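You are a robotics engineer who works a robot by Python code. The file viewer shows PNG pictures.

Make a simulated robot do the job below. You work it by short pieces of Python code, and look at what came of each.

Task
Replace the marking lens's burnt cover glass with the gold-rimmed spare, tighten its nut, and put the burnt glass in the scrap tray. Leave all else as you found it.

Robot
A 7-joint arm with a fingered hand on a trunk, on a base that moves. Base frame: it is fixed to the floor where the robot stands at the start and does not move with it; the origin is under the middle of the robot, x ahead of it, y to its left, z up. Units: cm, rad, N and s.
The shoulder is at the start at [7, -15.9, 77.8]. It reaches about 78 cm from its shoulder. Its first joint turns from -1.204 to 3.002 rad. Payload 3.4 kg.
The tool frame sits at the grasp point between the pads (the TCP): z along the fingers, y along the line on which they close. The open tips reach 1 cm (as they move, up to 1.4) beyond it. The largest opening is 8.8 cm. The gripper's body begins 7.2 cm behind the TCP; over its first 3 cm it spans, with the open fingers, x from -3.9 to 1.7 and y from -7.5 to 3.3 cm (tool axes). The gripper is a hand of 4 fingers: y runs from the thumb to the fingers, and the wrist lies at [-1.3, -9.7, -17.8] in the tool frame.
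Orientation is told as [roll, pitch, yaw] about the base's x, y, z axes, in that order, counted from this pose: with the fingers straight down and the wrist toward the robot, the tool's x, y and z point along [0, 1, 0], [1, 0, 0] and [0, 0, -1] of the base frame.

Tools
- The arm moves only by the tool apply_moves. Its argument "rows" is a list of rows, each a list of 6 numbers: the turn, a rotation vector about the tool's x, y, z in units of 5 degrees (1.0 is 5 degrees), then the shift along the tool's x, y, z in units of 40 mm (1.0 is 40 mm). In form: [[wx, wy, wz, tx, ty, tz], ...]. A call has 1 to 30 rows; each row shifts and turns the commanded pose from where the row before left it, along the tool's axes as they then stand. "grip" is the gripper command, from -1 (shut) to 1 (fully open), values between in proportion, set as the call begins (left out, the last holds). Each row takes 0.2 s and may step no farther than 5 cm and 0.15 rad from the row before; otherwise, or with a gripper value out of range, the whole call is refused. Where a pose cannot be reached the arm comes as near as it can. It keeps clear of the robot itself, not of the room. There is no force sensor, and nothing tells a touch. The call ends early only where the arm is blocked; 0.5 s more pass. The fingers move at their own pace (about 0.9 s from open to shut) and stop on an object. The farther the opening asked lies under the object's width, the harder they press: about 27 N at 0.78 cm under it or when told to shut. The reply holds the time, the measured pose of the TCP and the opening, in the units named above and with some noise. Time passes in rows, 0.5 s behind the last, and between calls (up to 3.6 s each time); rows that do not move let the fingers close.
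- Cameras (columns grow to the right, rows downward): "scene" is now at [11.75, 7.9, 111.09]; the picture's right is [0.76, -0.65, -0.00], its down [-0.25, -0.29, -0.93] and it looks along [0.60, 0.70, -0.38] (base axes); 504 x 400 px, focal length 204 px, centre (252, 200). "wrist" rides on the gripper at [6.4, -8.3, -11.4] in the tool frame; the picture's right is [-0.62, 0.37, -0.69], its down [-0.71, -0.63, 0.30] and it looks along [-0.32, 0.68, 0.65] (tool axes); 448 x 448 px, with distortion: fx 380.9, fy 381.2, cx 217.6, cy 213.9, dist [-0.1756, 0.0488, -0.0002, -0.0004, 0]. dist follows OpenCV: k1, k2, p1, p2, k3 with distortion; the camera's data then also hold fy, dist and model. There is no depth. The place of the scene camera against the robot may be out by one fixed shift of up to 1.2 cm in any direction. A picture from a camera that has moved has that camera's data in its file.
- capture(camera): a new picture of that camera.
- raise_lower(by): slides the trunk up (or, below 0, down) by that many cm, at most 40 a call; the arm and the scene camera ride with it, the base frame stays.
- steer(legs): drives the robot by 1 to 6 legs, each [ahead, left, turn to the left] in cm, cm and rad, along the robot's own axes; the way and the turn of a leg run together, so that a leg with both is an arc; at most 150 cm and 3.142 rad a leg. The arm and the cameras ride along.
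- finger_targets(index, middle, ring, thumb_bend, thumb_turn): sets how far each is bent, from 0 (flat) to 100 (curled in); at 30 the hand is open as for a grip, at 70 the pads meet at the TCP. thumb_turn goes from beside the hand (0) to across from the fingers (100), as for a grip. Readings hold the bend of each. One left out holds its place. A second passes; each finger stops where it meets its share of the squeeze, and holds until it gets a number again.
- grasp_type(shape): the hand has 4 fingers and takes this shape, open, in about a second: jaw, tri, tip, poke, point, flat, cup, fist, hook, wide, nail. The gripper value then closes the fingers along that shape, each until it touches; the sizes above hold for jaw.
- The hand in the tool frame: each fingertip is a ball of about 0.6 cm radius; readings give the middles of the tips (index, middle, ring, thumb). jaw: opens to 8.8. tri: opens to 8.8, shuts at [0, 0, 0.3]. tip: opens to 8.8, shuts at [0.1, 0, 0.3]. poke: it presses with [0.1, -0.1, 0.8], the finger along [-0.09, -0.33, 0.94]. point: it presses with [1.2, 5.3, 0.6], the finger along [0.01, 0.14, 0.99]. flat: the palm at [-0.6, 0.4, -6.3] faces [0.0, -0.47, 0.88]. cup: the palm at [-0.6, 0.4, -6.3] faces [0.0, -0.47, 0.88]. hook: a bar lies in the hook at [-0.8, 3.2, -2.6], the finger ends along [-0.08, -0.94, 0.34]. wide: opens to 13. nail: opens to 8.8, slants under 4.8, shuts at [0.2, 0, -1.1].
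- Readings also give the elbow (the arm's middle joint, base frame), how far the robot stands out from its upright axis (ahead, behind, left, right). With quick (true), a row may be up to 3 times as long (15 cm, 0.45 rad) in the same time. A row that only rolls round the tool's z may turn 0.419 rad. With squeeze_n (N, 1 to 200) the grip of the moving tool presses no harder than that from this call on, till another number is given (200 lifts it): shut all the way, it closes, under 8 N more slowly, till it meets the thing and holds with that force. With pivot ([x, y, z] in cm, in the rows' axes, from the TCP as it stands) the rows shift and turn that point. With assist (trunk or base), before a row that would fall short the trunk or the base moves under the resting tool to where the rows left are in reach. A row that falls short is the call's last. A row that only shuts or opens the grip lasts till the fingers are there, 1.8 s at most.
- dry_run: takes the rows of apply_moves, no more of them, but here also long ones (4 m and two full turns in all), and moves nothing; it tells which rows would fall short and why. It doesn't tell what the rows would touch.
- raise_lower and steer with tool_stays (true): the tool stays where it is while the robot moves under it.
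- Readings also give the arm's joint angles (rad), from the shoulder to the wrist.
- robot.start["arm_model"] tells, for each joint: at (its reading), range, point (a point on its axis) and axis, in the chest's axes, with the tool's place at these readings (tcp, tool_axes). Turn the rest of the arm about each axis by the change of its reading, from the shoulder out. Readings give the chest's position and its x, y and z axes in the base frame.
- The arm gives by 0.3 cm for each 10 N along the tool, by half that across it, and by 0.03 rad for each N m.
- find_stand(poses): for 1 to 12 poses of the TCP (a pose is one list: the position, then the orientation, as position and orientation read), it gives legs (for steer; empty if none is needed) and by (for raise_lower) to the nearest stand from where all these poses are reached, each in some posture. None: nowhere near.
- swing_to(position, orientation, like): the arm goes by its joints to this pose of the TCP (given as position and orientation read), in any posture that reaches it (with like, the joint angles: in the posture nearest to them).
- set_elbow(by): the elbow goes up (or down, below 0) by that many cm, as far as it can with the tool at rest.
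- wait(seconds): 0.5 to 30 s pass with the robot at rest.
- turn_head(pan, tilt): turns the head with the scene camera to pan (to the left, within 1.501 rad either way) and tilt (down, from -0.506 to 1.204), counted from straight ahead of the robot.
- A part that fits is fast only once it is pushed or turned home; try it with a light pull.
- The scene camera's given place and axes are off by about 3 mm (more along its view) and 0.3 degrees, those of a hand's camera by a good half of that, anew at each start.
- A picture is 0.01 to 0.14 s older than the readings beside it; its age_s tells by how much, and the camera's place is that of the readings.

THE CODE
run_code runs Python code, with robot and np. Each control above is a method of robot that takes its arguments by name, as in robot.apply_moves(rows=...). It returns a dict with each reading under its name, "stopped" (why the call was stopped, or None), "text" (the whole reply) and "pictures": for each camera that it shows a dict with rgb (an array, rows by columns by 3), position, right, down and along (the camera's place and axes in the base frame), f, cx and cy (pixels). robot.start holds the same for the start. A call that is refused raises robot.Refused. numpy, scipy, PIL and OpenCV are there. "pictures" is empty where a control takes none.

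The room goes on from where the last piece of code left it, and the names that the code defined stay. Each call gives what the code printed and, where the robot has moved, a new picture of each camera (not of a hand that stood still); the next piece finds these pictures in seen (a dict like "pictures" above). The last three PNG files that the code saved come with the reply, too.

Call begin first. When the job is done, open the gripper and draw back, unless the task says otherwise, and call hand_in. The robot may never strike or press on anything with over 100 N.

Request:
begin()

```text
The code runs in /workdir/runs/start0.
time_s: 0.0
position: [34.57, 19.32, 98.26]
orientation: [0.0, 0.0, 0.0]
opening: 8.77
shape: jaw
bend: [30.0, 30.0, 30.0, 30.0, 97.0]
fingertips: [[0.48, 4.92, 0.23], [-0.9, 4.99, 0.33], [-2.28, 4.97, 0.01], [0.0, -4.96, 0.14]]
joint angles: [2.613, -0.234, 1.737, 0.881, 1.833, 1.864, -1.955]
elbow: [20.09, -6.44, 100.92]
trunk travel left (down, up): [-40.0, 44.0]
robot x, y, heading: [0.15, 0.21, -0.004]
stands out: [41.0, 22.5, 27.8, 22.2]
chest position: [0.09, 0.03, 77.75]
chest axes: [[1.0, 0.0, -0.0002], [0.0, 1.0, 0.0], [0.0002, 0.0, 1.0]]
head pan, tilt: [0.866, 0.389]
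at 0 s; pictures: scene, wrist
```

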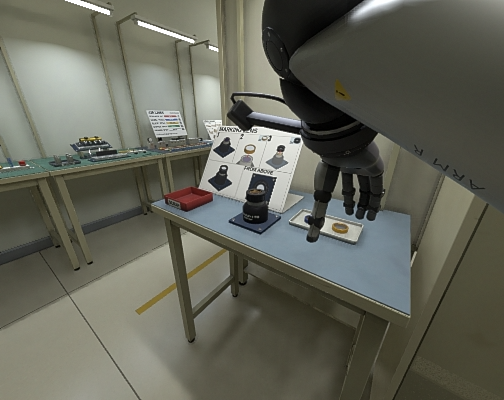

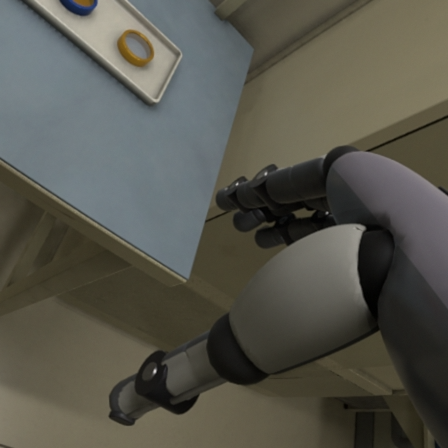

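```python
from PIL import Image
import cv2
print(robot.start.keys())
for k,v in robot.start.items():
    if k!='pictures': print(k,v)
p=robot.start['pictures']
for k in p:
    print(k,{a:b for a,b in p[k].items() if a!='rgb'})
im=Image.fromarray(p['scene']['rgb'])
im.crop((140,100,400,280)).resize((1300,900),Image.LANCZOS).save('a.png')
```

```text
dict_keys(['stopped', 'text', 'time_s', 'position', 'orientation', 'opening', 'shape', 'bend', 'fingertips', 'joint angles', 'elbow', 'trunk travel left (down, up)', 'robot x, y, heading', 'stands out', 'chest position', 'chest axes', 'head pan, tilt', 'pictures', 'arm_model'])
stopped None
text time_s: 0.0
position: [34.57, 19.32, 98.26]
orientation: [0.0, 0.0, 0.0]
opening: 8.77
shape: jaw
bend: [30.0, 30.0, 30.0, 30.0, 97.0]
fingertips: [[0.48, 4.92, 0.23], [-0.9, 4.99, 0.33], [-2.28, 4.97, 0.01], [0.0, -4.96, 0.14]]
joint angles: [2.613, -0.234, 1.737, 0.881, 1.833, 1.864, -1.955]
elbow: [20.09, -6.44, 100.92]
trunk travel left (down, up): [-40.0, 44.0]
robot x, y, heading: [0.15, 0.21, -0.004]
stands out: [41.0, 22.5, 27.8, 22.2]
chest position: [0.09, 0.03, 77.75]
chest axes: [[1.0, 0.0, -0.0002], [0.0, 1.0, 0.0], [0.0002, 0.0, 1.0]]
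head pan, tilt: [0.866, 0.389]
time_s 0.0
position [34.57, 19.32, 98.26]
orientation [0.0, 0.0, 0.0]
opening 8.77
shape jaw
bend [30.0, 30.0, 30.0, 30.0, 97.0]
fingertips [[0.48, 4.92, 0.23], [-0.9, 4.99, 0.33], [-2.28, 4.97, 0.01], [0.0, -4.96, 0.14]]
joint angles [2.613, -0.234, 1.737, 0.881, 1.833, 1.864, -1.955]
elbow [20.09, -6.44, 100.92]
trunk travel left (down, up) [-40.0, 44.0]
robot x, y, heading [0.15, 0.21, -0.004]
stands out [41.0, 22.5, 27.8, 22.2]
chest position [0.09, 0.03, 77.75]
chest axes [[1.0, 0.0, -0.0002], [0.0, 1.0, 0.0], [0.0002, 0.0, 1.0]]
head pan, tilt [0.866, 0.389]
arm_model {'at': [2.61189, -0.23457, 1.73678, 0.88069, 1.83312, 1.86314, -1.95529], 'range': [[-1.15192, 2.96706], [-0.40143, 2.56563], [-2.56563, 2.56563], [0.03491, 2.51327], [-2.86234, 2.86234], [-2.00713, 2.00713], [-3.00197, 3.00197]], 'point': [[6.99, -9.21, 0.03], [6.99, -15.88, 0.03], [11.11, -13.92, 7.07], [19.99, -6.63, 23.18], [22.6, 0.44, 29.41], [24.86, 18.08, 38.28], [28.17, 18.08, 33.88]], 'axis': [[0.0, -1.0, 0.0], [0.8631, 0.0, -0.5051], [0.4913, 0.2324, 0.8394], [-0.8318, -0.1606, 0.5313], [0.1135, 0.8878, 0.4461], [-0.7405, 0.3749, -0.5577], [0.6016, -0.0002, -0.7988]], 'slides': [False, False, False, False, False, False, False], 'tcp': [34.54, 19.34, 20.49], 'tool_axes': [[-0.0001, 1.0, -0.0003], [1.0, 0.0001, -0.0003], [-0.0003, -0.0003, -1.0]]}
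scene {'position': array([ 11.75,   7.9 , 111.09]), 'right': array([ 7.616e-01, -6.481e-01, -2.000e-04]), 'down': array([-0.2458, -0.2886, -0.9253]), 'along': array([ 0.5996,  0.7048, -0.3791]), 'f': 203.9, 'cx': 252.0, 'cy': 200.0, 'age_s': 0.098}
wrist {'position': array([ 26.21,  25.75, 109.46]), 'right': array([ 0.3673, -0.6193,  0.694 ]), 'down': array([-0.6312, -0.7139, -0.3032]), 'along': array([ 0.6831, -0.3266, -0.6532]), 'f': 380.9, 'cx': 217.6, 'cy': 213.9, 'fy': 381.2, 'dist': array([-0.1756,  0.0488, -0.0002, -0.0004,  0.    ]), 'model': 'radial', 'age_s': 0.122}
at 0 s; pictures: a.png
```

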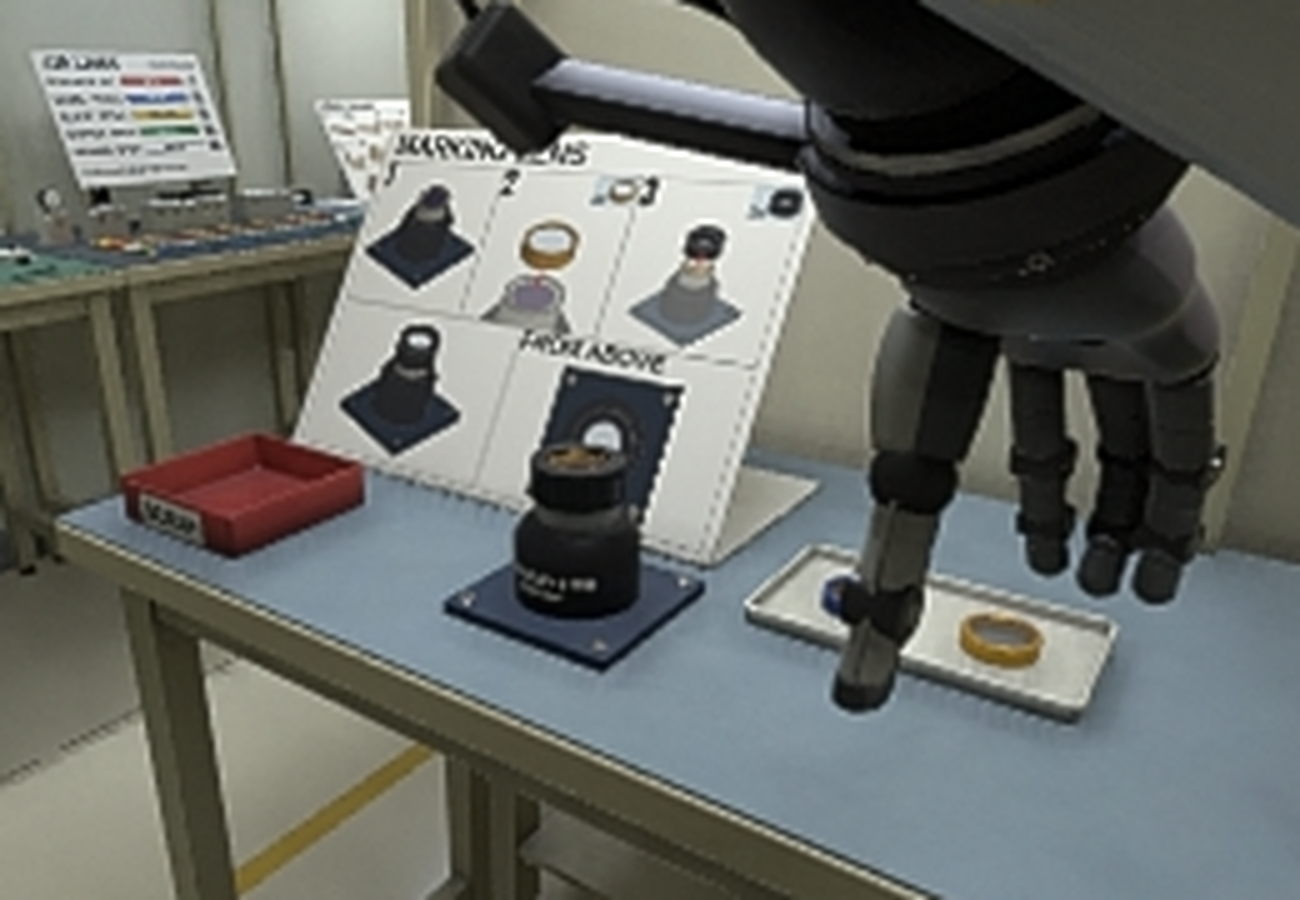

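```python
from scipy.spatial.transform import Rotation as Rot
np.set_printoptions(precision=3,suppress=True)
def ray(c,u,v):
    if 'dist' in c and c.get('dist') is not None:
        K=np.array([[c['f'],0,c['cx']],[0,c.get('fy',c['f']),c['cy']],[0,0,1.]])
        x,y=cv2.undistortPointsIter(np.array([[[u,v]]],float),K,np.array(c['dist'],float),None,None,(cv2.TERM_CRITERIA_COUNT|cv2.TERM_CRITERIA_EPS,100,1e-9))[0,0]
    else:
        x,y=(u-c['cx'])/c['f'],(v-c['cy'])/c['f']
    d=np.array(c['right'])*x+np.array(c['down'])*y+np.array(c['along'])
    return np.array(c['position'],float),d/np.linalg.norm(d)
def proj(c,P):
    P=np.atleast_2d(np.array(P,float))-c['position']
    x=P@c['right']/(P@c['along']); y=P@c['down']/(P@c['along'])
    if 'dist' in c and c.get('dist') is not None:
        k1,k2,p1,p2,k3=c['dist']; r2=x*x+y*y; s=1+k1*r2+k2*r2**2+k3*r2**3
        x,y=x*s+2*p1*x*y+p2*(r2+2*x*x), y*s+p1*(r2+2*y*y)+2*p2*x*y
    return np.stack([x*c['f']+c['cx'],y*c.get('fy',c['f'])+c['cy']],1)
def tri(obs):
    A=np.zeros((3,3));b=np.zeros(3);R=[]
    for c,u,v in obs:
        o,d=ray(c,u,v);M=np.eye(3)-np.outer(d,d);A+=M;b+=M@o;R.append((o,M))
    P=np.linalg.solve(A,b)
    return P,[round(float(np.linalg.norm(M@(P-o))),2) for o,M in R]
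def onz(c,u,v,z):
    o,d=ray(c,u,v);return o+d*(z-o[2])/d[2]
S0=p['scene'];W0=p['wrist']
print(tri([(S0,340.3,227.5),(W0,136,47)]))
print(tri([(S0,410,316),(W0,188,278)]))
print(tri([(S0,355,242),(W0,154,102)]))
print(tri([(S0,363,225),(W0,182,54)]))
print(tri([(S0,410,215),(W0,254,48)]))
```

```text
(array([66.122, 31.647, 79.989]), [0.53, 0.53])
(array([48.63 ,  9.407, 78.887]), [0.33, 0.33])
(array([61.765, 25.226, 80.098]), [0.45, 0.45])
(array([72.756, 27.744, 80.145]), [0.39, 0.39])
(array([96.291, 21.076, 78.52 ]), [0.28, 0.28])
at 0 s; pictures: none, as the robot has not moved
```

```python
z=79
for n,(u,v) in dict(FL=(151,204),FR=(410,316),BR=(410,215),plateF=(260.5,233),plateL=(229,221.5),plateR=(281,217.5),red1=(186,211),red2=(165,203),red3=(212,201),signL=(198,188),signR=(282,213),signB=(304,197),tray1=(289,222),tray2=(355,244),tray3=(363,227)).items():
    print(n,onz(S0,u,v,z))
for h in [86,88,90]: print(onz(S0,255.5,192,h))
```

```text
FL [29.326 90.33  79.   ]
FR [48.951  9.261 79.   ]
BR [95.803 20.911 79.   ]
plateF [47.645 46.192 79.   ]
plateL [44.589 58.224 79.   ]
plateR [59.816 49.039 79.   ]
red1 [37.172 75.155 79.   ]
red2 [33.901 87.758 79.   ]
red3 [49.31  77.378 79.   ]
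signL [52.518 96.227 79.   ]
signR [62.727 51.191 79.   ]
signB [81.757 55.636 79.   ]
tray1 [59.404 45.154 79.   ]
tray2 [63.376 25.37  79.   ]
tray3 [74.535 27.968 79.   ]
[57.298 59.5   86.   ]
[53.668 55.387 88.   ]
[50.037 51.274 90.   ]
at 0 s; pictures: none, as the robot has not moved
```

```python
r=robot.turn_head(pan=1.5,tilt=0.9)
print(r['text'])
```

```text
time_s: 1.4
position: [34.56, 19.32, 98.26]
orientation: [0.0, 0.0, 0.0]
opening: 8.77
shape: jaw
bend: [30.0, 30.0, 30.0, 30.0, 97.0]
fingertips: [[0.48, 4.92, 0.23], [-0.9, 4.99, 0.33], [-2.28, 4.97, 0.01], [0.0, -4.96, 0.14]]
joint angles: [2.613, -0.234, 1.737, 0.881, 1.833, 1.864, -1.955]
elbow: [20.09, -6.44, 100.92]
trunk travel left (down, up): [-40.0, 44.0]
robot x, y, heading: [0.15, 0.21, -0.004]
stands out: [41.0, 22.5, 27.8, 22.2]
chest position: [0.09, 0.03, 77.75]
chest axes: [[1.0, 0.0, -0.0001], [0.0, 1.0, 0.0], [0.0001, 0.0, 1.0]]
head pan, tilt: [1.499, 0.901]
at 1 s; pictures: scene, wrist
```

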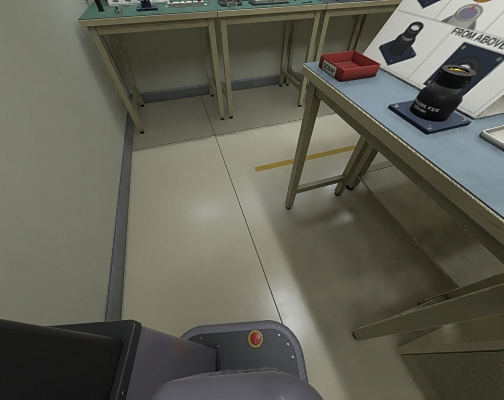

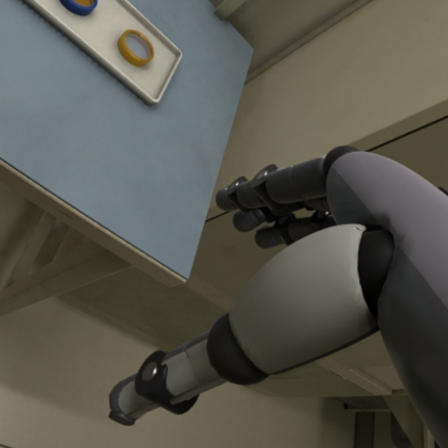

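```python
S1=seen['scene']
for u,v in [(120,310),(127,200),(133,140),(288,207),(355,336),(338,194)]:
    print(onz(S1,u,v,0))
print(tri([(S0,260.5,233),(S1,428,133)]))
print(tri([(S0,151,204),(S1,302,64)]))
print(onz(S1,293,330,25),onz(S1,293,330,20))
```

```text
[-54.36   31.484   0.   ]
[-71.255  98.23   -0.   ]
[-86.53  165.894   0.   ]
[34.449 84.827  0.   ]
[50.883 13.786  0.   ]
[70.38  93.261  0.   ]
(array([44.276, 42.478, 81.988]), [0.11, 0.11])
(array([28.745, 87.748, 80.047]), [0.05, 0.05])
[20.001 15.637 25.   ] [20.887 16.091 20.   ]
at 1 s; pictures: none, as the robot has not moved
```

```python
r=robot.raise_lower(by=15)
r=robot.steer(legs=[[0,0,0.241],[12.5,49.5,0]])
print(r['text'])
r=robot.turn_head(pan=-0.15,tilt=0.6)
```

```text
time_s: 7.6
position: [29.75, 77.37, 113.12]
orientation: [0.0, 0.0, 0.23]
opening: 8.77
shape: jaw
bend: [30.0, 30.0, 30.0, 30.0, 97.0]
fingertips: [[0.48, 4.92, 0.23], [-0.9, 4.99, 0.33], [-2.28, 4.97, 0.01], [0.0, -4.96, 0.14]]
joint angles: [2.616, -0.241, 1.737, 0.866, 1.833, 1.866, -1.965]
elbow: [21.43, 48.91, 115.51]
trunk travel left (down, up): [-54.8, 29.2]
robot x, y, heading: [0.53, 50.61, 0.228]
stands out: [41.0, 25.0, 27.7, 25.9]
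chest position: [0.67, 50.69, 92.45]
chest axes: [[0.9741, 0.2261, 0.0], [-0.2261, 0.9741, 0.0005], [0.0001, -0.0005, 1.0]]
head pan, tilt: [1.499, 0.901]
at 10 s; pictures: scene, wrist
```

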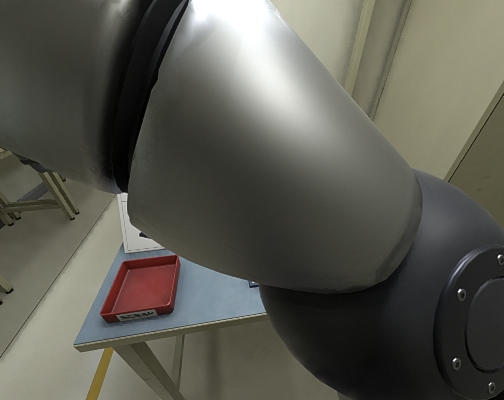

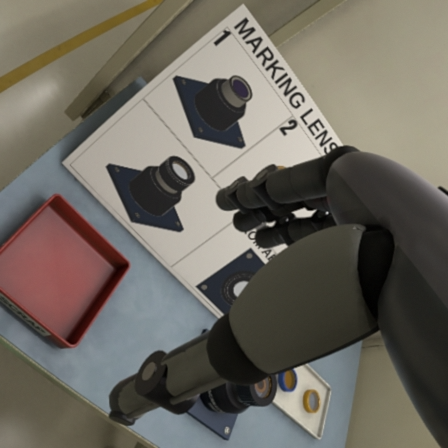

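```python
from scipy.optimize import least_squares
AM=robot.start['arm_model']
q0=np.array(AM['at']);RG=np.array(AM['range']);PT=np.array(AM['point']);AX=np.array(AM['axis']);AX/=np.linalg.norm(AX,axis=1)[:,None]
R00=np.array([[0,1,0],[1,0,0],[0,0,-1.]]).T
def fk(q,full=False):
    R=np.eye(3);t=np.zeros(3);pts=[]
    for i in range(7):
        pts.append(R@PT[i]+t)
        Ri=Rot.from_rotvec(AX[i]*(q[i]-q0[i])).as_matrix()
        t=t+R@(PT[i]-Ri@PT[i]);R=R@Ri
    P=R@np.array(AM['tcp'])+t;RR=R@np.array(AM['tool_axes']).T
    return (P,RR,np.array(pts)) if full else (P,RR)
def o2R(o): return Rot.from_euler('xyz',o).as_matrix()@R00
def R2o(R): return Rot.from_matrix(R@R00.T).as_euler('xyz')
def chest(r): return np.array(r['chest position']),np.array(r['chest axes']).T
last=r
cp,cR=chest(r)
P,RR=fk(r['joint angles']);print(cp+cR@P,R2o(cR@RR),r['position'],r['orientation'])
def iks(P,R,cp,cR,n=30,seed=0):
    Pl=cR.T@(np.array(P)-cp);Rl=cR.T@R;rng=np.random.default_rng(seed);out=[]
    def f(q):
        a,b=fk(q);return np.r_[a-Pl,20*Rot.from_matrix(b@Rl.T).as_rotvec()]
    for i in range(n):
        s=least_squares(f,RG[:,0]+(RG[:,1]-RG[:,0])*rng.uniform(.1,.9,7),bounds=(RG[:,0],RG[:,1]),max_nfev=60)
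        if s.cost<1e-3: out.append(s.x)
    return out
sol=iks([48,52,108],o2R([0,0,0.23]),cp,cR,n=40)
for q in sorted(sol,key=lambda q:q[2]): print(q,fk(q,True)[2][3],np.min(np.minimum(q-RG[:,0],RG[:,1]-q)).round(2))
```

```text
[ 29.903  77.415 113.118] [-0.001 -0.     0.23 ] [29.87, 77.42, 113.2] [0.0, 0.0, 0.23]
[-0.319  2.566 -2.159  1.546 -1.057 -1.382  0.768] [ 16.254 -29.129  23.03 ] 0.0
[-0.472  2.501 -1.933  1.546 -1.209 -1.505  0.826] [ 18.796 -30.457  20.97 ] 0.06
[-0.647  2.467 -1.684  1.546 -1.355 -1.636  0.865] [ 21.48  -31.133  18.678] 0.1
[ 2.967  0.47   0.748  1.546 -0.866 -1.253  0.675] [ 13.543 -26.809  25.092] 0.0
[ 2.965  0.472  0.751  1.547  2.273  1.255 -2.465] [ 13.581 -26.849  25.064] 0.0
[ 2.93   0.503  0.811  1.546 -0.922 -1.288  0.704] [ 14.271 -27.54   24.556] 0.04
[ 2.93   0.503  0.811  1.546 -0.922 -1.288  0.704] [ 14.276 -27.545  24.551] 0.04
[ 2.883  0.539  0.888  1.546 -0.986 -1.33   0.736] [ 15.167 -28.326  23.878] 0.08
[ 2.833  0.571  0.966  1.546 -1.046 -1.374  0.763] [ 16.071 -29.005  23.176] 0.13
[ 2.789  0.594  1.033  1.547 -1.094 -1.41   0.783] [ 16.834 -29.498  22.572] 0.18
[ 2.546  0.669  1.385  1.547 -1.314 -1.598  0.856] [ 20.709 -31.014  19.349] 0.41
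[ 2.535  0.67   1.4    1.547  1.819  1.606 -2.283] [ 20.871 -31.045  19.209] 0.4
[ 2.495  0.675  1.457  1.547  1.786  1.636 -2.276] [ 21.479 -31.135  18.681] 0.37
[ 2.435  0.678  1.54   1.547 -1.402 -1.68   0.874] [ 22.351 -31.2    17.913] 0.33
[ 2.4    0.68   1.589  1.549  1.712  1.704 -2.263] [ 22.85  -31.234  17.443] 0.3
[ 2.386  0.678  1.608  1.547 -1.441 -1.716  0.879] [ 23.07  -31.198  17.272] 0.29
[ 2.379  0.678  1.619  1.547 -1.446 -1.722  0.88 ] [ 23.179 -31.193  17.174] 0.29
[ 2.351  0.677  1.658  1.547  1.673  1.743 -2.259] [ 23.588 -31.164  16.804] 0.26
[ 2.341  0.677  1.672  1.548  1.665  1.749 -2.257] [ 23.725 -31.173  16.66 ] 0.26
[ 2.292  0.671  1.74   1.547  1.626  1.787 -2.255] [ 24.446 -31.048  16.021] 0.22
[ 2.22   0.658  1.842  1.547 -1.574 -1.843  0.887] [ 25.497 -30.797  15.045] 0.16
[ 2.043  0.597  2.099  1.547 -1.738 -1.992  0.874] [ 28.164 -29.563  12.477] 0.02
[ 2.029  0.59   2.12   1.546 -1.753 -2.005  0.871] [ 28.387 -29.408  12.263] 0.0
at 10 s; pictures: none, as the robot has not moved
```

```python
import time
def ik_local(Pl,Rl,qi,wq=0.3,qref=None):
    mid=RG.mean(1);half=(RG[:,1]-RG[:,0])/2
    def f(q):
        a,b=fk(q);return np.r_[a-Pl,20*Rot.from_matrix(b@Rl.T).as_rotvec(),wq*((q-mid)/half)**4]
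    s=least_squares(f,np.clip(qi,RG[:,0]+1e-3,RG[:,1]-1e-3),bounds=(RG[:,0],RG[:,1]),max_nfev=40)
    return s.x,np.linalg.norm(s.fun[:6])
t=time.time()
for cz in [93,105,118]:
  for (x,y) in [(48,-10),(42,-16)]:
    print('chest z',cz,x,y)
    Pl=np.array([x,y,89-cz]);
    best=None
    sol=iks(Pl,o2R([0,0,0]),np.zeros(3),np.eye(3),n=10)
    sol=[ik_local(Pl,o2R([0,0,0]),q)[0] for q in sol]
    sol.sort(key=lambda q:-np.min(np.minimum(q-RG[:,0],RG[:,1]-q)))
    u=[]
    for q in sol:
        if all(np.abs(q-w).max()>.3 for w in u): u.append(q)
    for qs in u[:3]:
        rng_=[]
        for sg in (1,-1):
            q=qs;a=0
            while abs(a)<3.2:
                q2,e=ik_local(Pl,o2R([0,0,a+sg*.2]),q)
                if e>.1: break
                q=q2;a+=sg*.2
            rng_.append(round(a,1))
        print('  ',qs,fk(qs,True)[2][3],rng_)
print(time.time()-t)
```

```text
chest z 93 48 -10
   [ 2.242  0.9    1.277  2.053 -1.686 -1.321  1.165] [ 22.795 -36.09   11.529] [3.2, -3.0]
   [ 2.331  0.88   1.174  2.053  1.491  1.264 -1.97 ] [ 22.134 -35.759  12.913] [0.8, -2.8]
   [ 2.597  0.768  0.857  2.053 -1.519 -1.06   1.174] [ 19.785 -33.74   17.573] [3.2, -3.0]
chest z 93 42 -16
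   [ 2.241  1.227  1.384  2.29  -1.673 -1.443  1.068] [ 16.775 -41.268   7.115] [3.2, -3.2]
   [ 2.235  1.228  1.39   2.29   1.468  1.444 -2.073] [ 16.8   -41.271   7.068] [0.6, -3.2]
chest z 105 48 -10
   [ 2.109  0.896  1.036  2.173 -2.011 -1.116  1.399] [ 24.397 -36.169   8.736] [3.2, -3.0]
   [ 2.439  0.686  0.647  2.173  1.225  0.839 -1.604] [ 23.414 -32.257  15.921] [0.8, -3.2]
   [ 2.074  0.908  1.075  2.173  1.121  1.138 -1.753] [ 24.464 -36.373   8.104] [0.8, -3.2]
chest z 105 42 -16
   [ 2.06   1.288  1.128  2.425 -2.068 -1.231  1.234] [ 16.65  -42.014   3.792] [3.2, -3.2]
   [ 2.635  1.076  0.494  2.425  1.132  0.974 -1.763] [ 16.217 -39.84   11.486] [0.6, -3.2]
   [ 2.125  1.279  1.059  2.425  1.079  1.213 -1.897] [ 16.613 -41.943   4.343] [0.6, -3.2]
chest z 118 48 -10
   [ 1.891  0.757  0.804  2.093 -2.424 -0.939  1.732] [ 28.261 -33.578   5.009] [3.2, -3.0]
   [ 2.051  0.609  0.599  2.093  0.716  0.816 -1.227] [ 29.238 -30.56    8.974] [3.2, -3.2]
   [ 1.603  0.891  1.144  2.093  0.684  1.086 -1.614] [ 26.63  -35.991  -0.517] [3.2, -3.2]
chest z 118 42 -16
   [ 1.703  1.201  0.979  2.334 -2.571 -1.044  1.488] [ 19.411 -41.103   0.072] [3.2, -3.2]
   [ 2.223  0.849  0.356  2.334  0.502  0.825 -1.205] [ 23.894 -36.217   9.575] [3.2, -3.2]
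   [ 1.916  1.128  0.739  2.334  0.565  0.985 -1.546] [ 20.62  -40.325   2.699] [3.2, -3.2]
48.39610457420349
at 10 s; pictures: none, as the robot has not moved
```

```python
H=0.23
def L2B(x,y,z,r=None):
    c=np.array([0.53,50.61]);return np.array([c[0]+x*np.cos(H)-y*np.sin(H),c[1]+x*np.sin(H)+y*np.cos(H),z])
r=robot.raise_lower(by=7)
r=robot.swing_to(position=list(L2B(42,-22,112)),orientation=[0,0,H],like=[2.2,1.1,1.3,2.0,-1.6,-1.4,1.0])
print(r['text'])
```

```text
time_s: 15.7
position: [46.47, 38.64, 112.02]
orientation: [0.0, -0.001, 0.232]
opening: 8.8
shape: jaw
bend: [30.0, 30.0, 30.0, 30.0, 97.0]
fingertips: [[0.48, 4.92, 0.23], [-0.9, 4.99, 0.33], [-2.28, 4.97, 0.01], [0.0, -4.96, 0.14]]
joint angles: [2.585, 1.101, 1.395, 1.796, -1.377, -1.682, 0.689]
elbow: [24.38, 15.44, 112.14]
trunk travel left (down, up): [-61.8, 22.2]
robot x, y, heading: [0.53, 50.61, 0.228]
stands out: [48.5, 25.0, 26.0, 46.5]
chest position: [0.6, 50.59, 99.59]
chest axes: [[0.9741, 0.2262, -0.0003], [-0.2262, 0.9741, 0.0014], [0.0006, -0.0013, 1.0]]
head pan, tilt: [-0.15, 0.602]
at 16 s; pictures: scene, wrist
```

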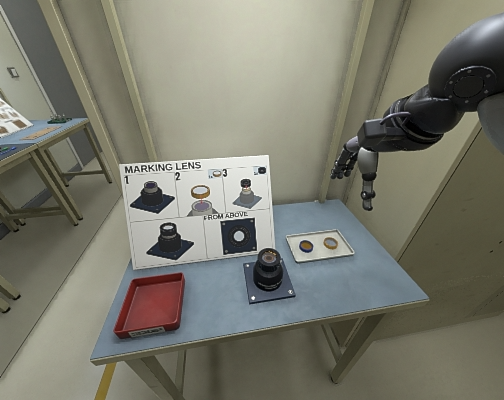

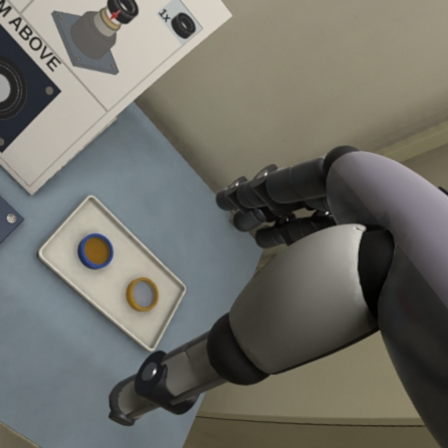

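```python
last=r
LOG=[]
def pose(r=None):
    r=r or last
    return np.array(r['position'],float),o2R(r['orientation'])
def mkrows(P0,R0,P1,R1,step=3.0,astep=0.1,n=None):
    dr=Rot.from_matrix(R0.T@R1).as_rotvec();d=np.array(P1)-P0
    n=n or max(1,int(np.ceil(max(np.linalg.norm(d)/step,np.linalg.norm(dr)/astep))))
    rows=[];R=R0.copy()
    for i in range(n):
        t=R.T@(d/n)
        rows.append(list(np.degrees(dr/n)/5)+list(t/4))
        R=R@Rot.from_rotvec(dr/n).as_matrix()
    return [[float(x) for x in w] for w in rows]
def show(r):
    print({k:r[k] for k in ['stopped','position','orientation','opening','bend','joint angles']})
def go(P,R=None,step=3.0,astep=0.1,v=True,**kw):
    global last
    P0,R0=pose()
    if R is None:R=R0
    if np.shape(R)==(3,):R=o2R(R)
    rows=mkrows(P0,R0,np.array(P,float),R,step,astep)
    for i in range(0,len(rows),30):
        last=robot.apply_moves(rows=rows[i:i+30],**kw)
        if last['stopped']:break
    if v:show(last)
    return last
def up(c,box=None,s=3,name='a.png',rot=0):
    im=Image.fromarray(c['rgb'])
    if box:im=im.crop(box)
    im=im.resize((im.width*s,im.height*s),Image.BICUBIC)
    if rot:im=im.rotate(rot,Image.BICUBIC,expand=True)
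    im.save(name)
S2=seen['scene'];W2=seen['wrist']
r=go(L2B(42,-5,116),[0,-0.25,H+0.3])
W3=r['pictures']['wrist'];up(W3,s=2,rot=-45)
```

```text
{'stopped': None, 'position': [42.83, 55.26, 116.07], 'orientation': [-0.001, -0.247, 0.528], 'opening': 8.8, 'bend': [30.0, 30.0, 30.0, 30.0, 97.0], 'joint angles': [2.56, 0.801, 1.522, 1.848, -1.365, -1.386, 0.843]}
Traceback (most recent call last):
  File "code10", line 37, in <module>
    W3=r['pictures']['wrist'];up(W3,s=2,rot=-45)
       ~~~~~~~~~~~~~^^^^^^^^^
KeyError: 'wrist'
at 18 s; pictures: scene, wrist
```

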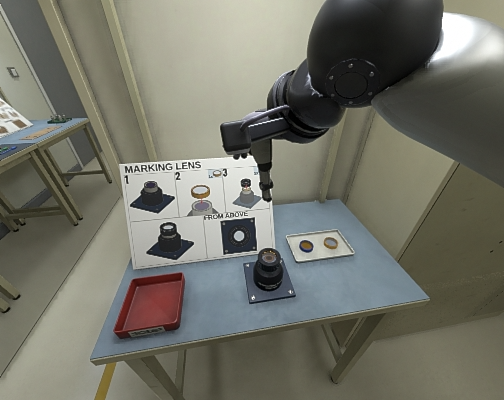

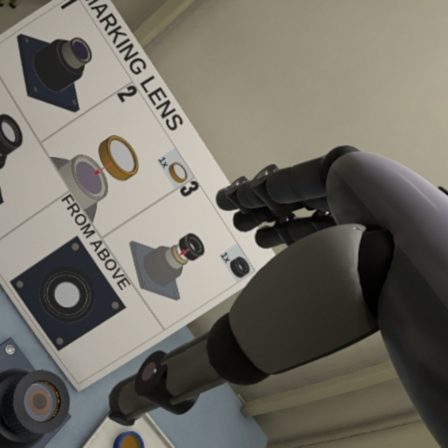

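```python
W3=seen['wrist'];S3=seen['scene']
up(W3,box=(0,0,290,448),s=3,rot=57)
c=robot.capture(camera='wrist');print(c.keys(),c['pictures'].keys())
def cap(cam='wrist'):
    global last
    r=robot.capture(camera=cam)
    c=r['pictures'][cam]
    if 'position' in r: 
        last=r; c['tcp']=pose(r)
    return c
```

```text
dict_keys(['stopped', 'text', 'taken', 'pictures']) dict_keys(['wrist'])
at 18 s; pictures: a.png
```

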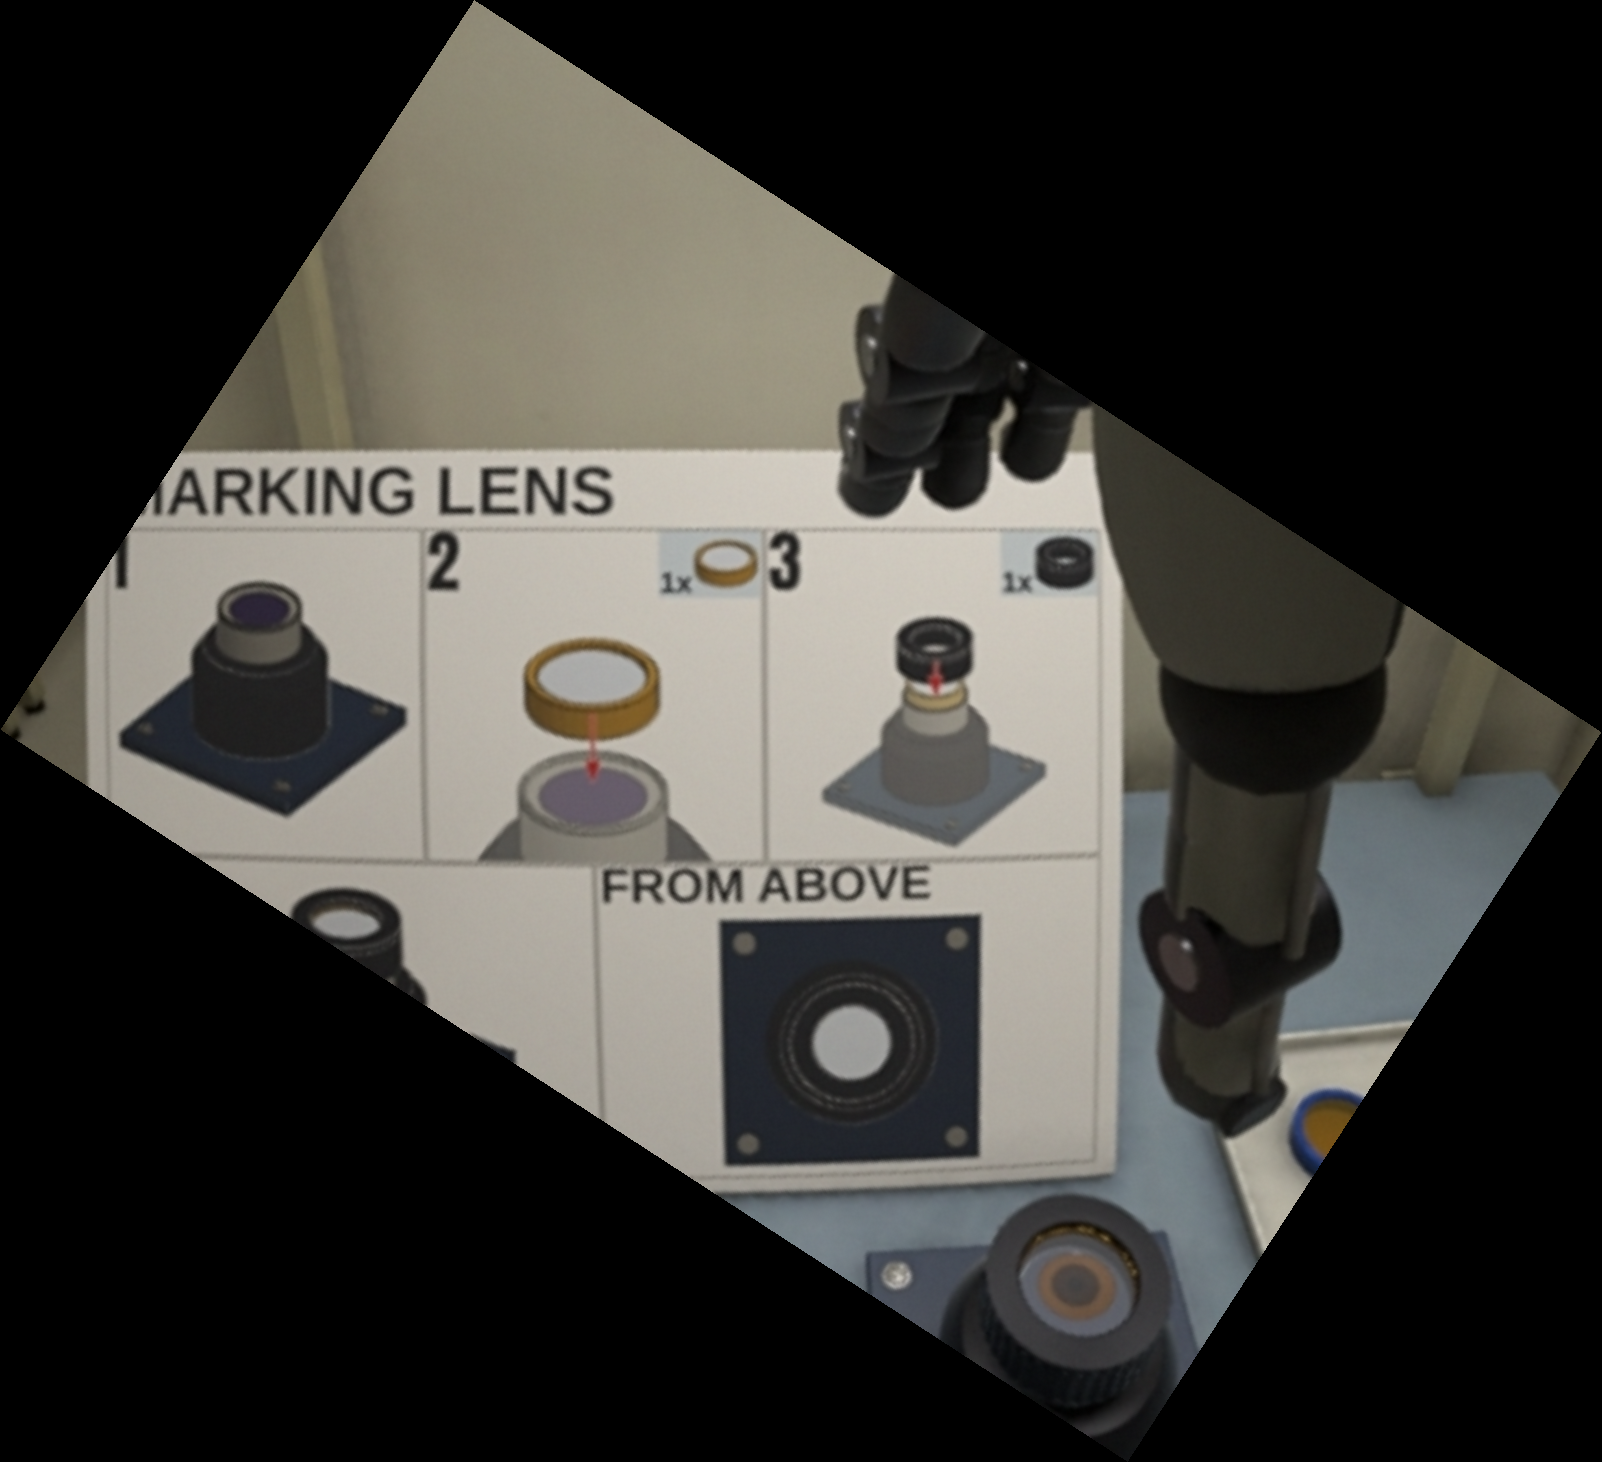

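```python
def cap(cam='wrist'):
    r=robot.capture(camera=cam)
    c=dict(r['pictures'][cam]);c['tcp']=pose();return c
def B2L(P):
    P=np.array(P);d=P[:2]-np.array([0.53,50.61]);return np.array([d[0]*np.cos(H)+d[1]*np.sin(H),-d[0]*np.sin(H)+d[1]*np.cos(H),P[2]])
up(S2,box=(230,220,370,310),s=8)
for n,o in dict(nut=[(S2,269,257),(W3,42,398),(S0,255.5,192)],signTR=[(S2,268.5,154.5),(W2,232,14),(W3,275,251)],signBR=[(S2,275,251.5),(W2,32,194),(W3,78,391)],gold=[(S2,331,242.5),(W2,142.5,293.5),(W0,136,47)],blue=[(S2,306,245.5),(W2,96,250)]).items():
    P,e=tri(o);print(n,P,B2L(P),e)
```

```text
nut [49.487 51.253 89.904] [ 47.815 -10.535  89.904] [0.36, 0.75, 0.45]
signTR [ 73.88   53.269 106.73 ] [ 72.025 -14.133 106.73 ] [1.29, 0.24, 1.21]
signBR [57.929 49.206 82.344] [ 55.567 -14.453  82.344] [0.46, 0.07, 0.52]
gold [62.927 31.367 82.277] [ 56.367 -32.962  82.277] [0.59, 0.4, 0.38]
blue [59.565 39.735 84.476] [ 55.001 -24.047  84.476] [0.19, 0.19]
at 18 s; pictures: a.png
```

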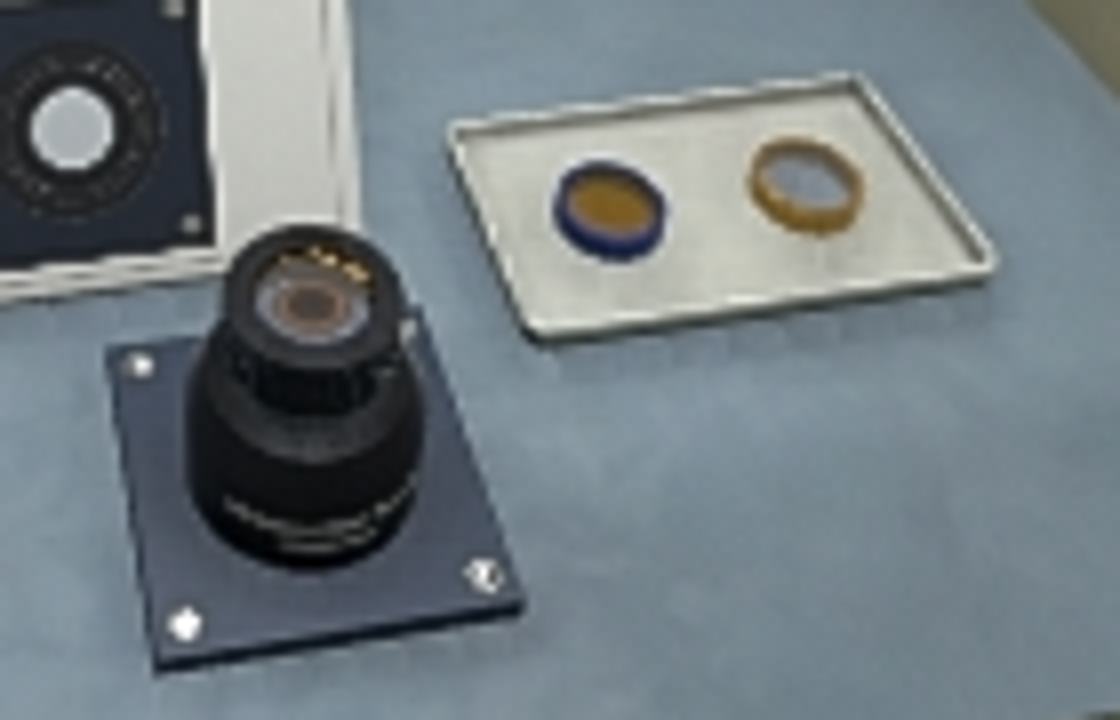

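```python
V=[]
go([47.5,51.3,104],[0,0,H])
for a in [0,-0.9,0.9]:
    go([49.5,51.3,98],[0,0,H+a]);robot.wait(seconds=0.5)
    V.append(cap())
def montage(cs,name='a.png',s=1,box=None,cols=None):
    ims=[Image.fromarray(c['rgb'] if isinstance(c,dict) else c) for c in cs]
    if box:ims=[i.crop(box) for i in ims]
    ims=[i.resize((int(i.width*s),int(i.height*s)),Image.BICUBIC) for i in ims]
    cols=cols or len(ims);rows=-(-len(ims)//cols)
    M=Image.new('RGB',(ims[0].width*cols,ims[0].height*rows))
    for k,i in enumerate(ims):M.paste(i,((k%cols)*i.width,(k//cols)*i.height))
    M.save(name)
montage(V,s=2,box=(0,190,258,448))
```

```text
{'stopped': None, 'position': [47.49, 51.64, 103.87], 'orientation': [0.004, 0.001, 0.23], 'opening': 8.8, 'bend': [30.0, 30.0, 30.0, 30.0, 97.0], 'joint angles': [2.445, 0.846, 1.306, 1.944, -1.463, -1.428, 1.073]}
{'stopped': None, 'position': [49.09, 51.3, 98.02], 'orientation': [0.002, 0.001, 0.23], 'opening': 8.8, 'bend': [30.0, 30.0, 30.0, 30.0, 97.0], 'joint angles': [2.349, 0.892, 1.234, 2.026, -1.597, -1.325, 1.124]}
{'stopped': None, 'position': [49.87, 51.33, 97.93], 'orientation': [0.001, -0.002, -0.674], 'opening': 8.8, 'bend': [30.0, 30.0, 30.0, 30.0, 97.0], 'joint angles': [2.37, 0.562, 1.147, 1.827, -1.517, -1.74, 1.967]}
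{'stopped': None, 'position': [49.25, 51.15, 98.05], 'orientation': [-0.002, -0.001, 1.135], 'opening': 8.8, 'bend': [30.0, 30.0, 30.0, 30.0, 97.0], 'joint angles': [2.175, 1.009, 1.358, 1.836, -1.14, -1.134, -0.079]}
at 29 s; pictures: scene, wrist, a.png
```

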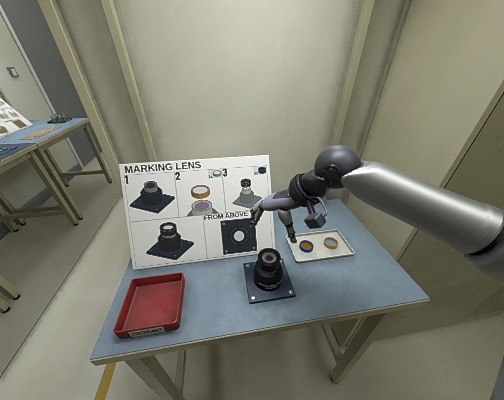

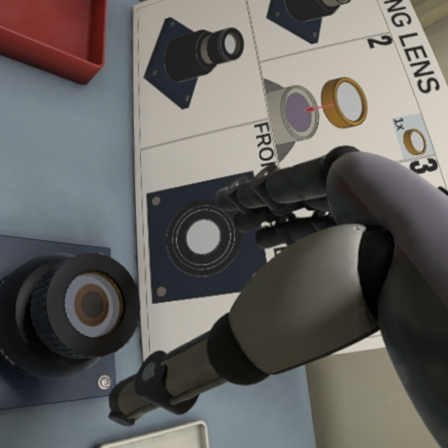

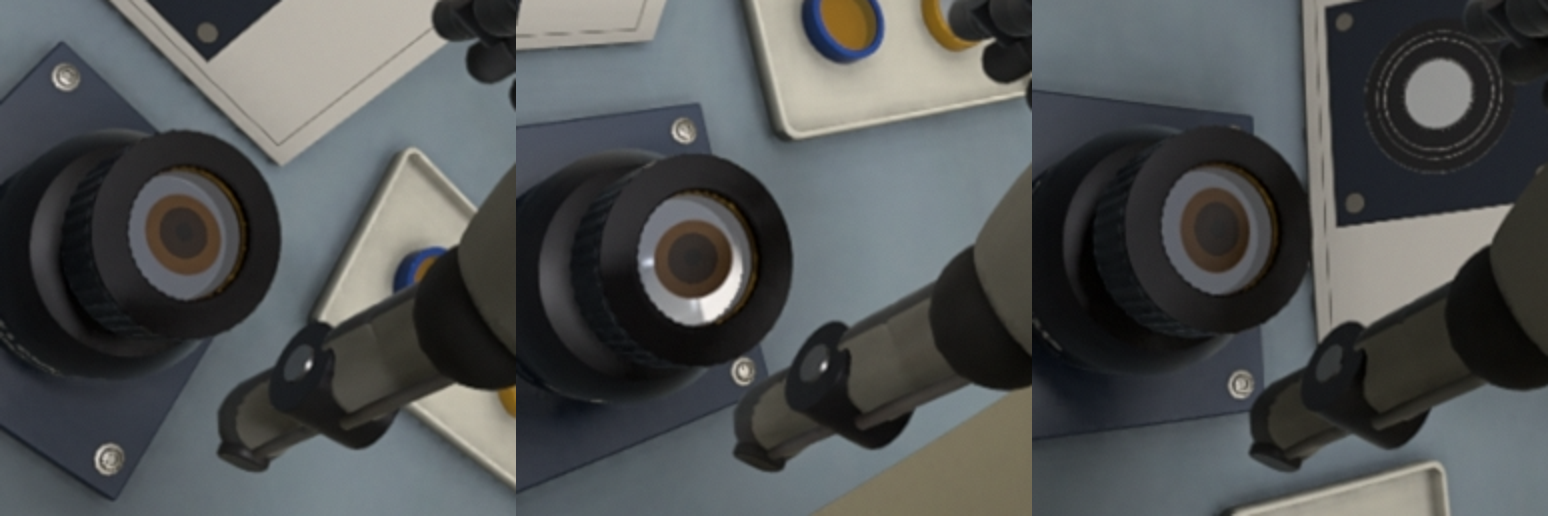

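```python
for i in range(4):
    last=robot.wait(seconds=0.5);print(last['position'],last['orientation'],last['chest position'],last['chest axes'],last['robot x, y, heading'])
for i in range(2):
    last=robot.apply_moves(rows=[[0]*6]);print(last['position'],last['orientation'],last['chest position'])
for c in V+[cap()]:
    P,R=c['tcp'];print(c['position'],R.T@(c['position']-P),R.T@c['along'],R.T@c['right'])
```

```text
[49.25, 51.16, 98.05] [-0.002, 0.001, 1.133] [0.58, 50.51, 99.52] [[0.9741, 0.2262, -0.0005], [-0.2262, 0.9741, 0.0014], [0.0008, -0.0012, 1.0]] [0.53, 50.61, 0.228]
[49.25, 51.16, 98.05] [-0.002, 0.001, 1.133] [0.58, 50.51, 99.52] [[0.9741, 0.2262, -0.0005], [-0.2262, 0.9741, 0.0014], [0.0008, -0.0012, 1.0]] [0.53, 50.61, 0.228]
[49.25, 51.16, 98.05] [-0.002, 0.001, 1.133] [0.58, 50.51, 99.52] [[0.9741, 0.2262, -0.0005], [-0.2262, 0.9741, 0.0014], [0.0008, -0.0012, 1.0]] [0.53, 50.61, 0.228]
[49.25, 51.16, 98.05] [-0.002, 0.001, 1.133] [0.58, 50.51, 99.52] [[0.9741, 0.2262, -0.0005], [-0.2262, 0.9741, 0.0014], [0.0008, -0.0012, 1.0]] [0.53, 50.61, 0.228]
[49.25, 51.16, 98.05] [-0.002, 0.001, 1.133] [0.58, 50.51, 99.52]
[49.25, 51.16, 98.05] [-0.002, 0.001, 1.133] [0.58, 50.51, 99.52]
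[ 39.58  55.67 109.42] [  6.446  -8.275 -11.379] [-0.324  0.684  0.653] [-0.62   0.368 -0.693]
[ 47.12  61.55 109.27] [  6.28   -8.504 -11.351] [-0.321  0.685  0.654] [-0.621  0.369 -0.691]
[ 39.89  46.42 109.31] [  6.466  -8.228 -11.281] [-0.327  0.683  0.653] [-0.621  0.366 -0.693]
[ 39.89  46.43 109.31] [  6.449  -8.263 -11.265] [-0.326  0.684  0.652] [-0.62   0.365 -0.694]
at 32 s; pictures: scene, wrist
```

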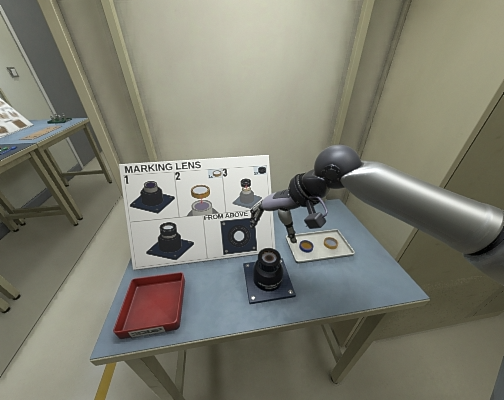

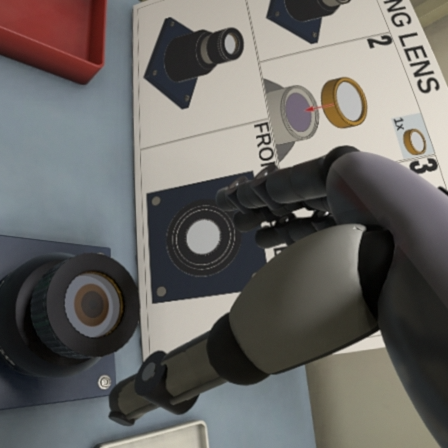

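```python
from scipy.ndimage import map_coordinates,gaussian_filter
def settle():
    global last
    last=robot.wait(seconds=0.5);return last
def go(P,R=None,step=3.0,astep=0.1,v=True,fix=0,**kw):
    global last
    for it in range(1+fix):
        P0,R0=pose()
        if R is None:R=R0
        if np.shape(R)==(3,):R=o2R(R)
        if it and np.linalg.norm(P0-P)<0.03 and Rot.from_matrix(R0.T@R).magnitude()<0.003:break
        rows=mkrows(P0,R0,np.array(P,float),R,step,astep)
        st=None
        for i in range(0,len(rows),30):
            last=robot.apply_moves(rows=rows[i:i+30],**kw);st=last['stopped']
            if st:print('STOPPED',st);break
        settle()
        if st:break
    if v:show(last)
    return st
def circ(C,r,n=72,a0=0,a1=2*np.pi,nrm=None):
    t=np.linspace(a0,a1,n,endpoint=False)
    X=np.stack([r*np.cos(t),r*np.sin(t),0*t],1)
    if nrm is not None: X=Rot.from_rotvec([nrm[0],nrm[1],0]).apply(X)
    return X+np.array(C)
def overlay(c,curves,box=None,s=4):
    box=box or (0,0,c['rgb'].shape[1],c['rgb'].shape[0])
    im=np.array(Image.fromarray(c['rgb']).crop(box).resize(((box[2]-box[0])*s,(box[3]-box[1])*s),Image.BICUBIC))
    im=(255*(im/255.)**0.7).astype(np.uint8)
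    cols=[(255,0,0),(0,255,0),(0,200,255),(255,255,0),(255,0,255),(255,255,255)]
    for k,X in enumerate(curves):
        uv=proj(c,X)
        for u,v in uv:
            cv2.circle(im,(int(round((u+.5-box[0])*s-.5)),int(round((v+.5-box[1])*s-.5))),1,cols[k%6],-1)
    return im
def edgepts(c,C,r,w=4,n=72,sign=0,chan=None,nrm=None,thr=1.5):
    img=c['rgb'].astype(float)
    g=img.mean(2) if chan is None else img@np.array(chan,float)
    g=gaussian_filter(g,0.7)
    uv=proj(c,circ(C,r,n,nrm=nrm));uv2=proj(c,circ(C,r+0.05,n,nrm=nrm))
    tg=np.roll(uv,-1,0)-np.roll(uv,1,0);nn=np.stack([tg[:,1],-tg[:,0]],1);nn/=np.linalg.norm(nn,axis=1)[:,None]
    nn*=np.sign(((uv2-uv)*nn).sum(1))[:,None]
    ts=np.arange(-w,w+.01,.1);out=[]
    for a,b in zip(uv,nn):
        pp=a+ts[:,None]*b
        if pp.min()<1 or pp[:,0].max()>g.shape[1]-2 or pp[:,1].max()>g.shape[0]-2:continue
        pr=map_coordinates(g,[pp[:,1],pp[:,0]],order=3,prefilter=False);d=np.gradient(pr,ts)
        d=np.abs(d) if sign==0 else d*sign
        k=d.argmax()
        if 0<k<len(ts)-1 and d[k]>thr:out.append(pp[k])
    return np.array(out)
def rays(c,uv):
    return np.array([ray(c,u,v)[1] for u,v in uv])
def fitcirc(cs,C,r,fixz=False,fixr=False,ws=(5,3,2),**kw):
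    x=np.r_[C,r].astype(float)
    for w in ws:
        D=[(c['position'],rays(c,edgepts(c,x[:3],x[3],w,**kw))) for c in cs]
        def f(y):
            res=[]
            for o,d in D:
                if len(d)==0:continue
                Q=o+d*((y[2]-o[2])/d[:,2])[:,None];res.append(np.linalg.norm(Q[:,:2]-y[:2],axis=1)-y[3])
            return np.r_[np.concatenate(res),(y[2]-C[2])*100*fixz,(y[3]-r)*100*fixr]
        s=least_squares(f,x,loss='cauchy',f_scale=0.03);x=s.x
    return x,float(np.median(np.abs(s.fun))),len(s.fun)
P,e=tri([(V[0],93.5,307),(V[1],92.5,319.5),(V[2],94,305)]);print(P,e)
xo=fitcirc(V,P,2.75,sign=1);print(xo)
xi=fitcirc(V,xo[0][:3],1.75,sign=-1);print(xi)
montage([overlay(c,[circ(xo[0][:3],xo[0][3]),circ(xi[0][:3],xi[0][3])],(0,235,160,395),3) for c in V])
```

```text
[49.227 51.546 89.051] [0.02, 0.01, 0.03]
(array([49.284, 51.609, 89.281,  2.961]), 0.02326847075377847, 164)
(array([49.296, 51.595, 88.838,  1.78 ]), 0.035914176962911326, 206)
at 32 s; pictures: a.png
```

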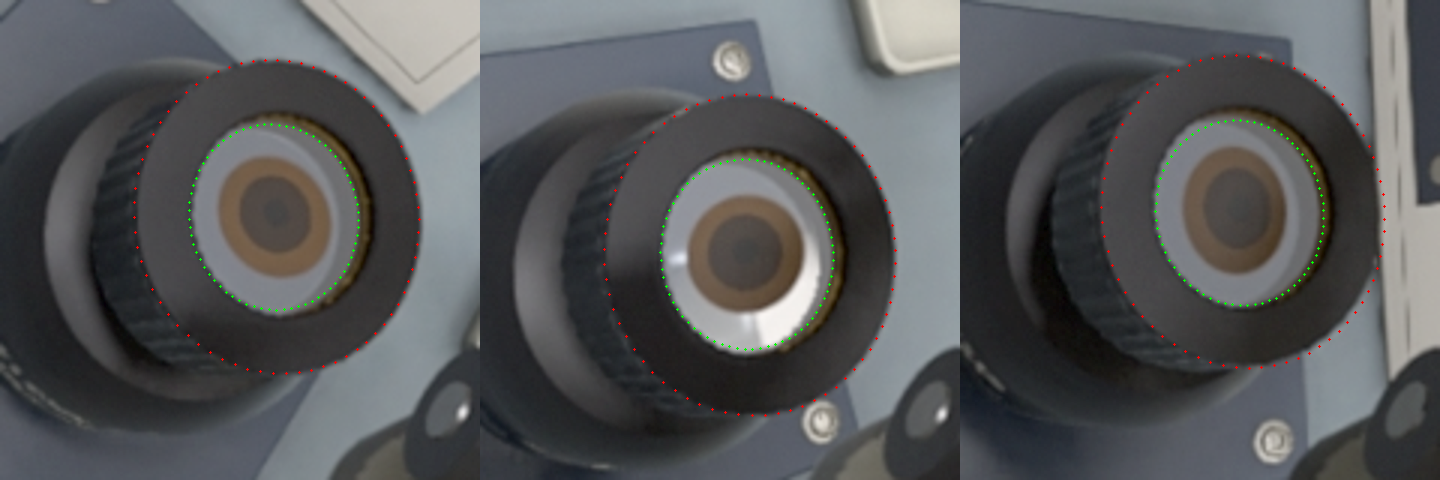

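```python
V2=[]
for a,z,dx,dy in [(1.4,97,0,0),(0.6,102,-3,0),(0.0,95,0,0),(-0.5,101,-4,1),(-1.0,95,0,0),(-1.5,98,0,2)]:
    go([49.3+dx,51.6+dy,z],[0,0,H+a])
    V2.append(cap())
montage(V2,s=1,cols=3)
```

```text
{'stopped': None, 'position': [49.45, 51.81, 96.96], 'orientation': [0.001, -0.004, 1.631], 'opening': 8.8, 'bend': [30.0, 30.0, 30.0, 30.0, 97.0], 'joint angles': [2.007, 0.923, 1.464, 1.632, -0.887, -1.288, -0.691]}
{'stopped': None, 'position': [46.22, 51.32, 102.01], 'orientation': [-0.005, 0.0, 0.828], 'opening': 8.8, 'bend': [30.0, 30.0, 30.0, 30.0, 97.0], 'joint angles': [2.351, 1.002, 1.342, 1.965, -1.265, -1.213, 0.396]}
{'stopped': None, 'position': [49.47, 51.75, 95.1], 'orientation': [0.0, -0.002, 0.233], 'opening': 8.8, 'bend': [30.0, 30.0, 30.0, 30.0, 97.0], 'joint angles': [2.344, 0.883, 1.15, 2.073, -1.658, -1.246, 1.185]}
{'stopped': None, 'position': [45.23, 52.48, 100.86], 'orientation': [-0.004, 0.001, -0.27], 'opening': 8.8, 'bend': [30.0, 30.0, 30.0, 30.0, 97.0], 'joint angles': [2.51, 0.663, 1.199, 2.011, -1.463, -1.606, 1.688]}
{'stopped': None, 'position': [49.25, 51.73, 94.84], 'orientation': [0.002, 0.005, -0.772], 'opening': 8.8, 'bend': [30.0, 30.0, 30.0, 30.0, 97.0], 'joint angles': [2.368, 0.503, 1.065, 1.841, -1.471, -1.696, 2.112]}
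{'stopped': None, 'position': [49.28, 53.49, 98.12], 'orientation': [0.0, 0.001, -1.263], 'opening': 8.8, 'bend': [30.0, 30.0, 30.0, 30.0, 97.0], 'joint angles': [2.515, 0.162, 0.808, 1.501, -1.037, -1.758, 2.32]}
at 46 s; pictures: scene, wrist, a.png
```

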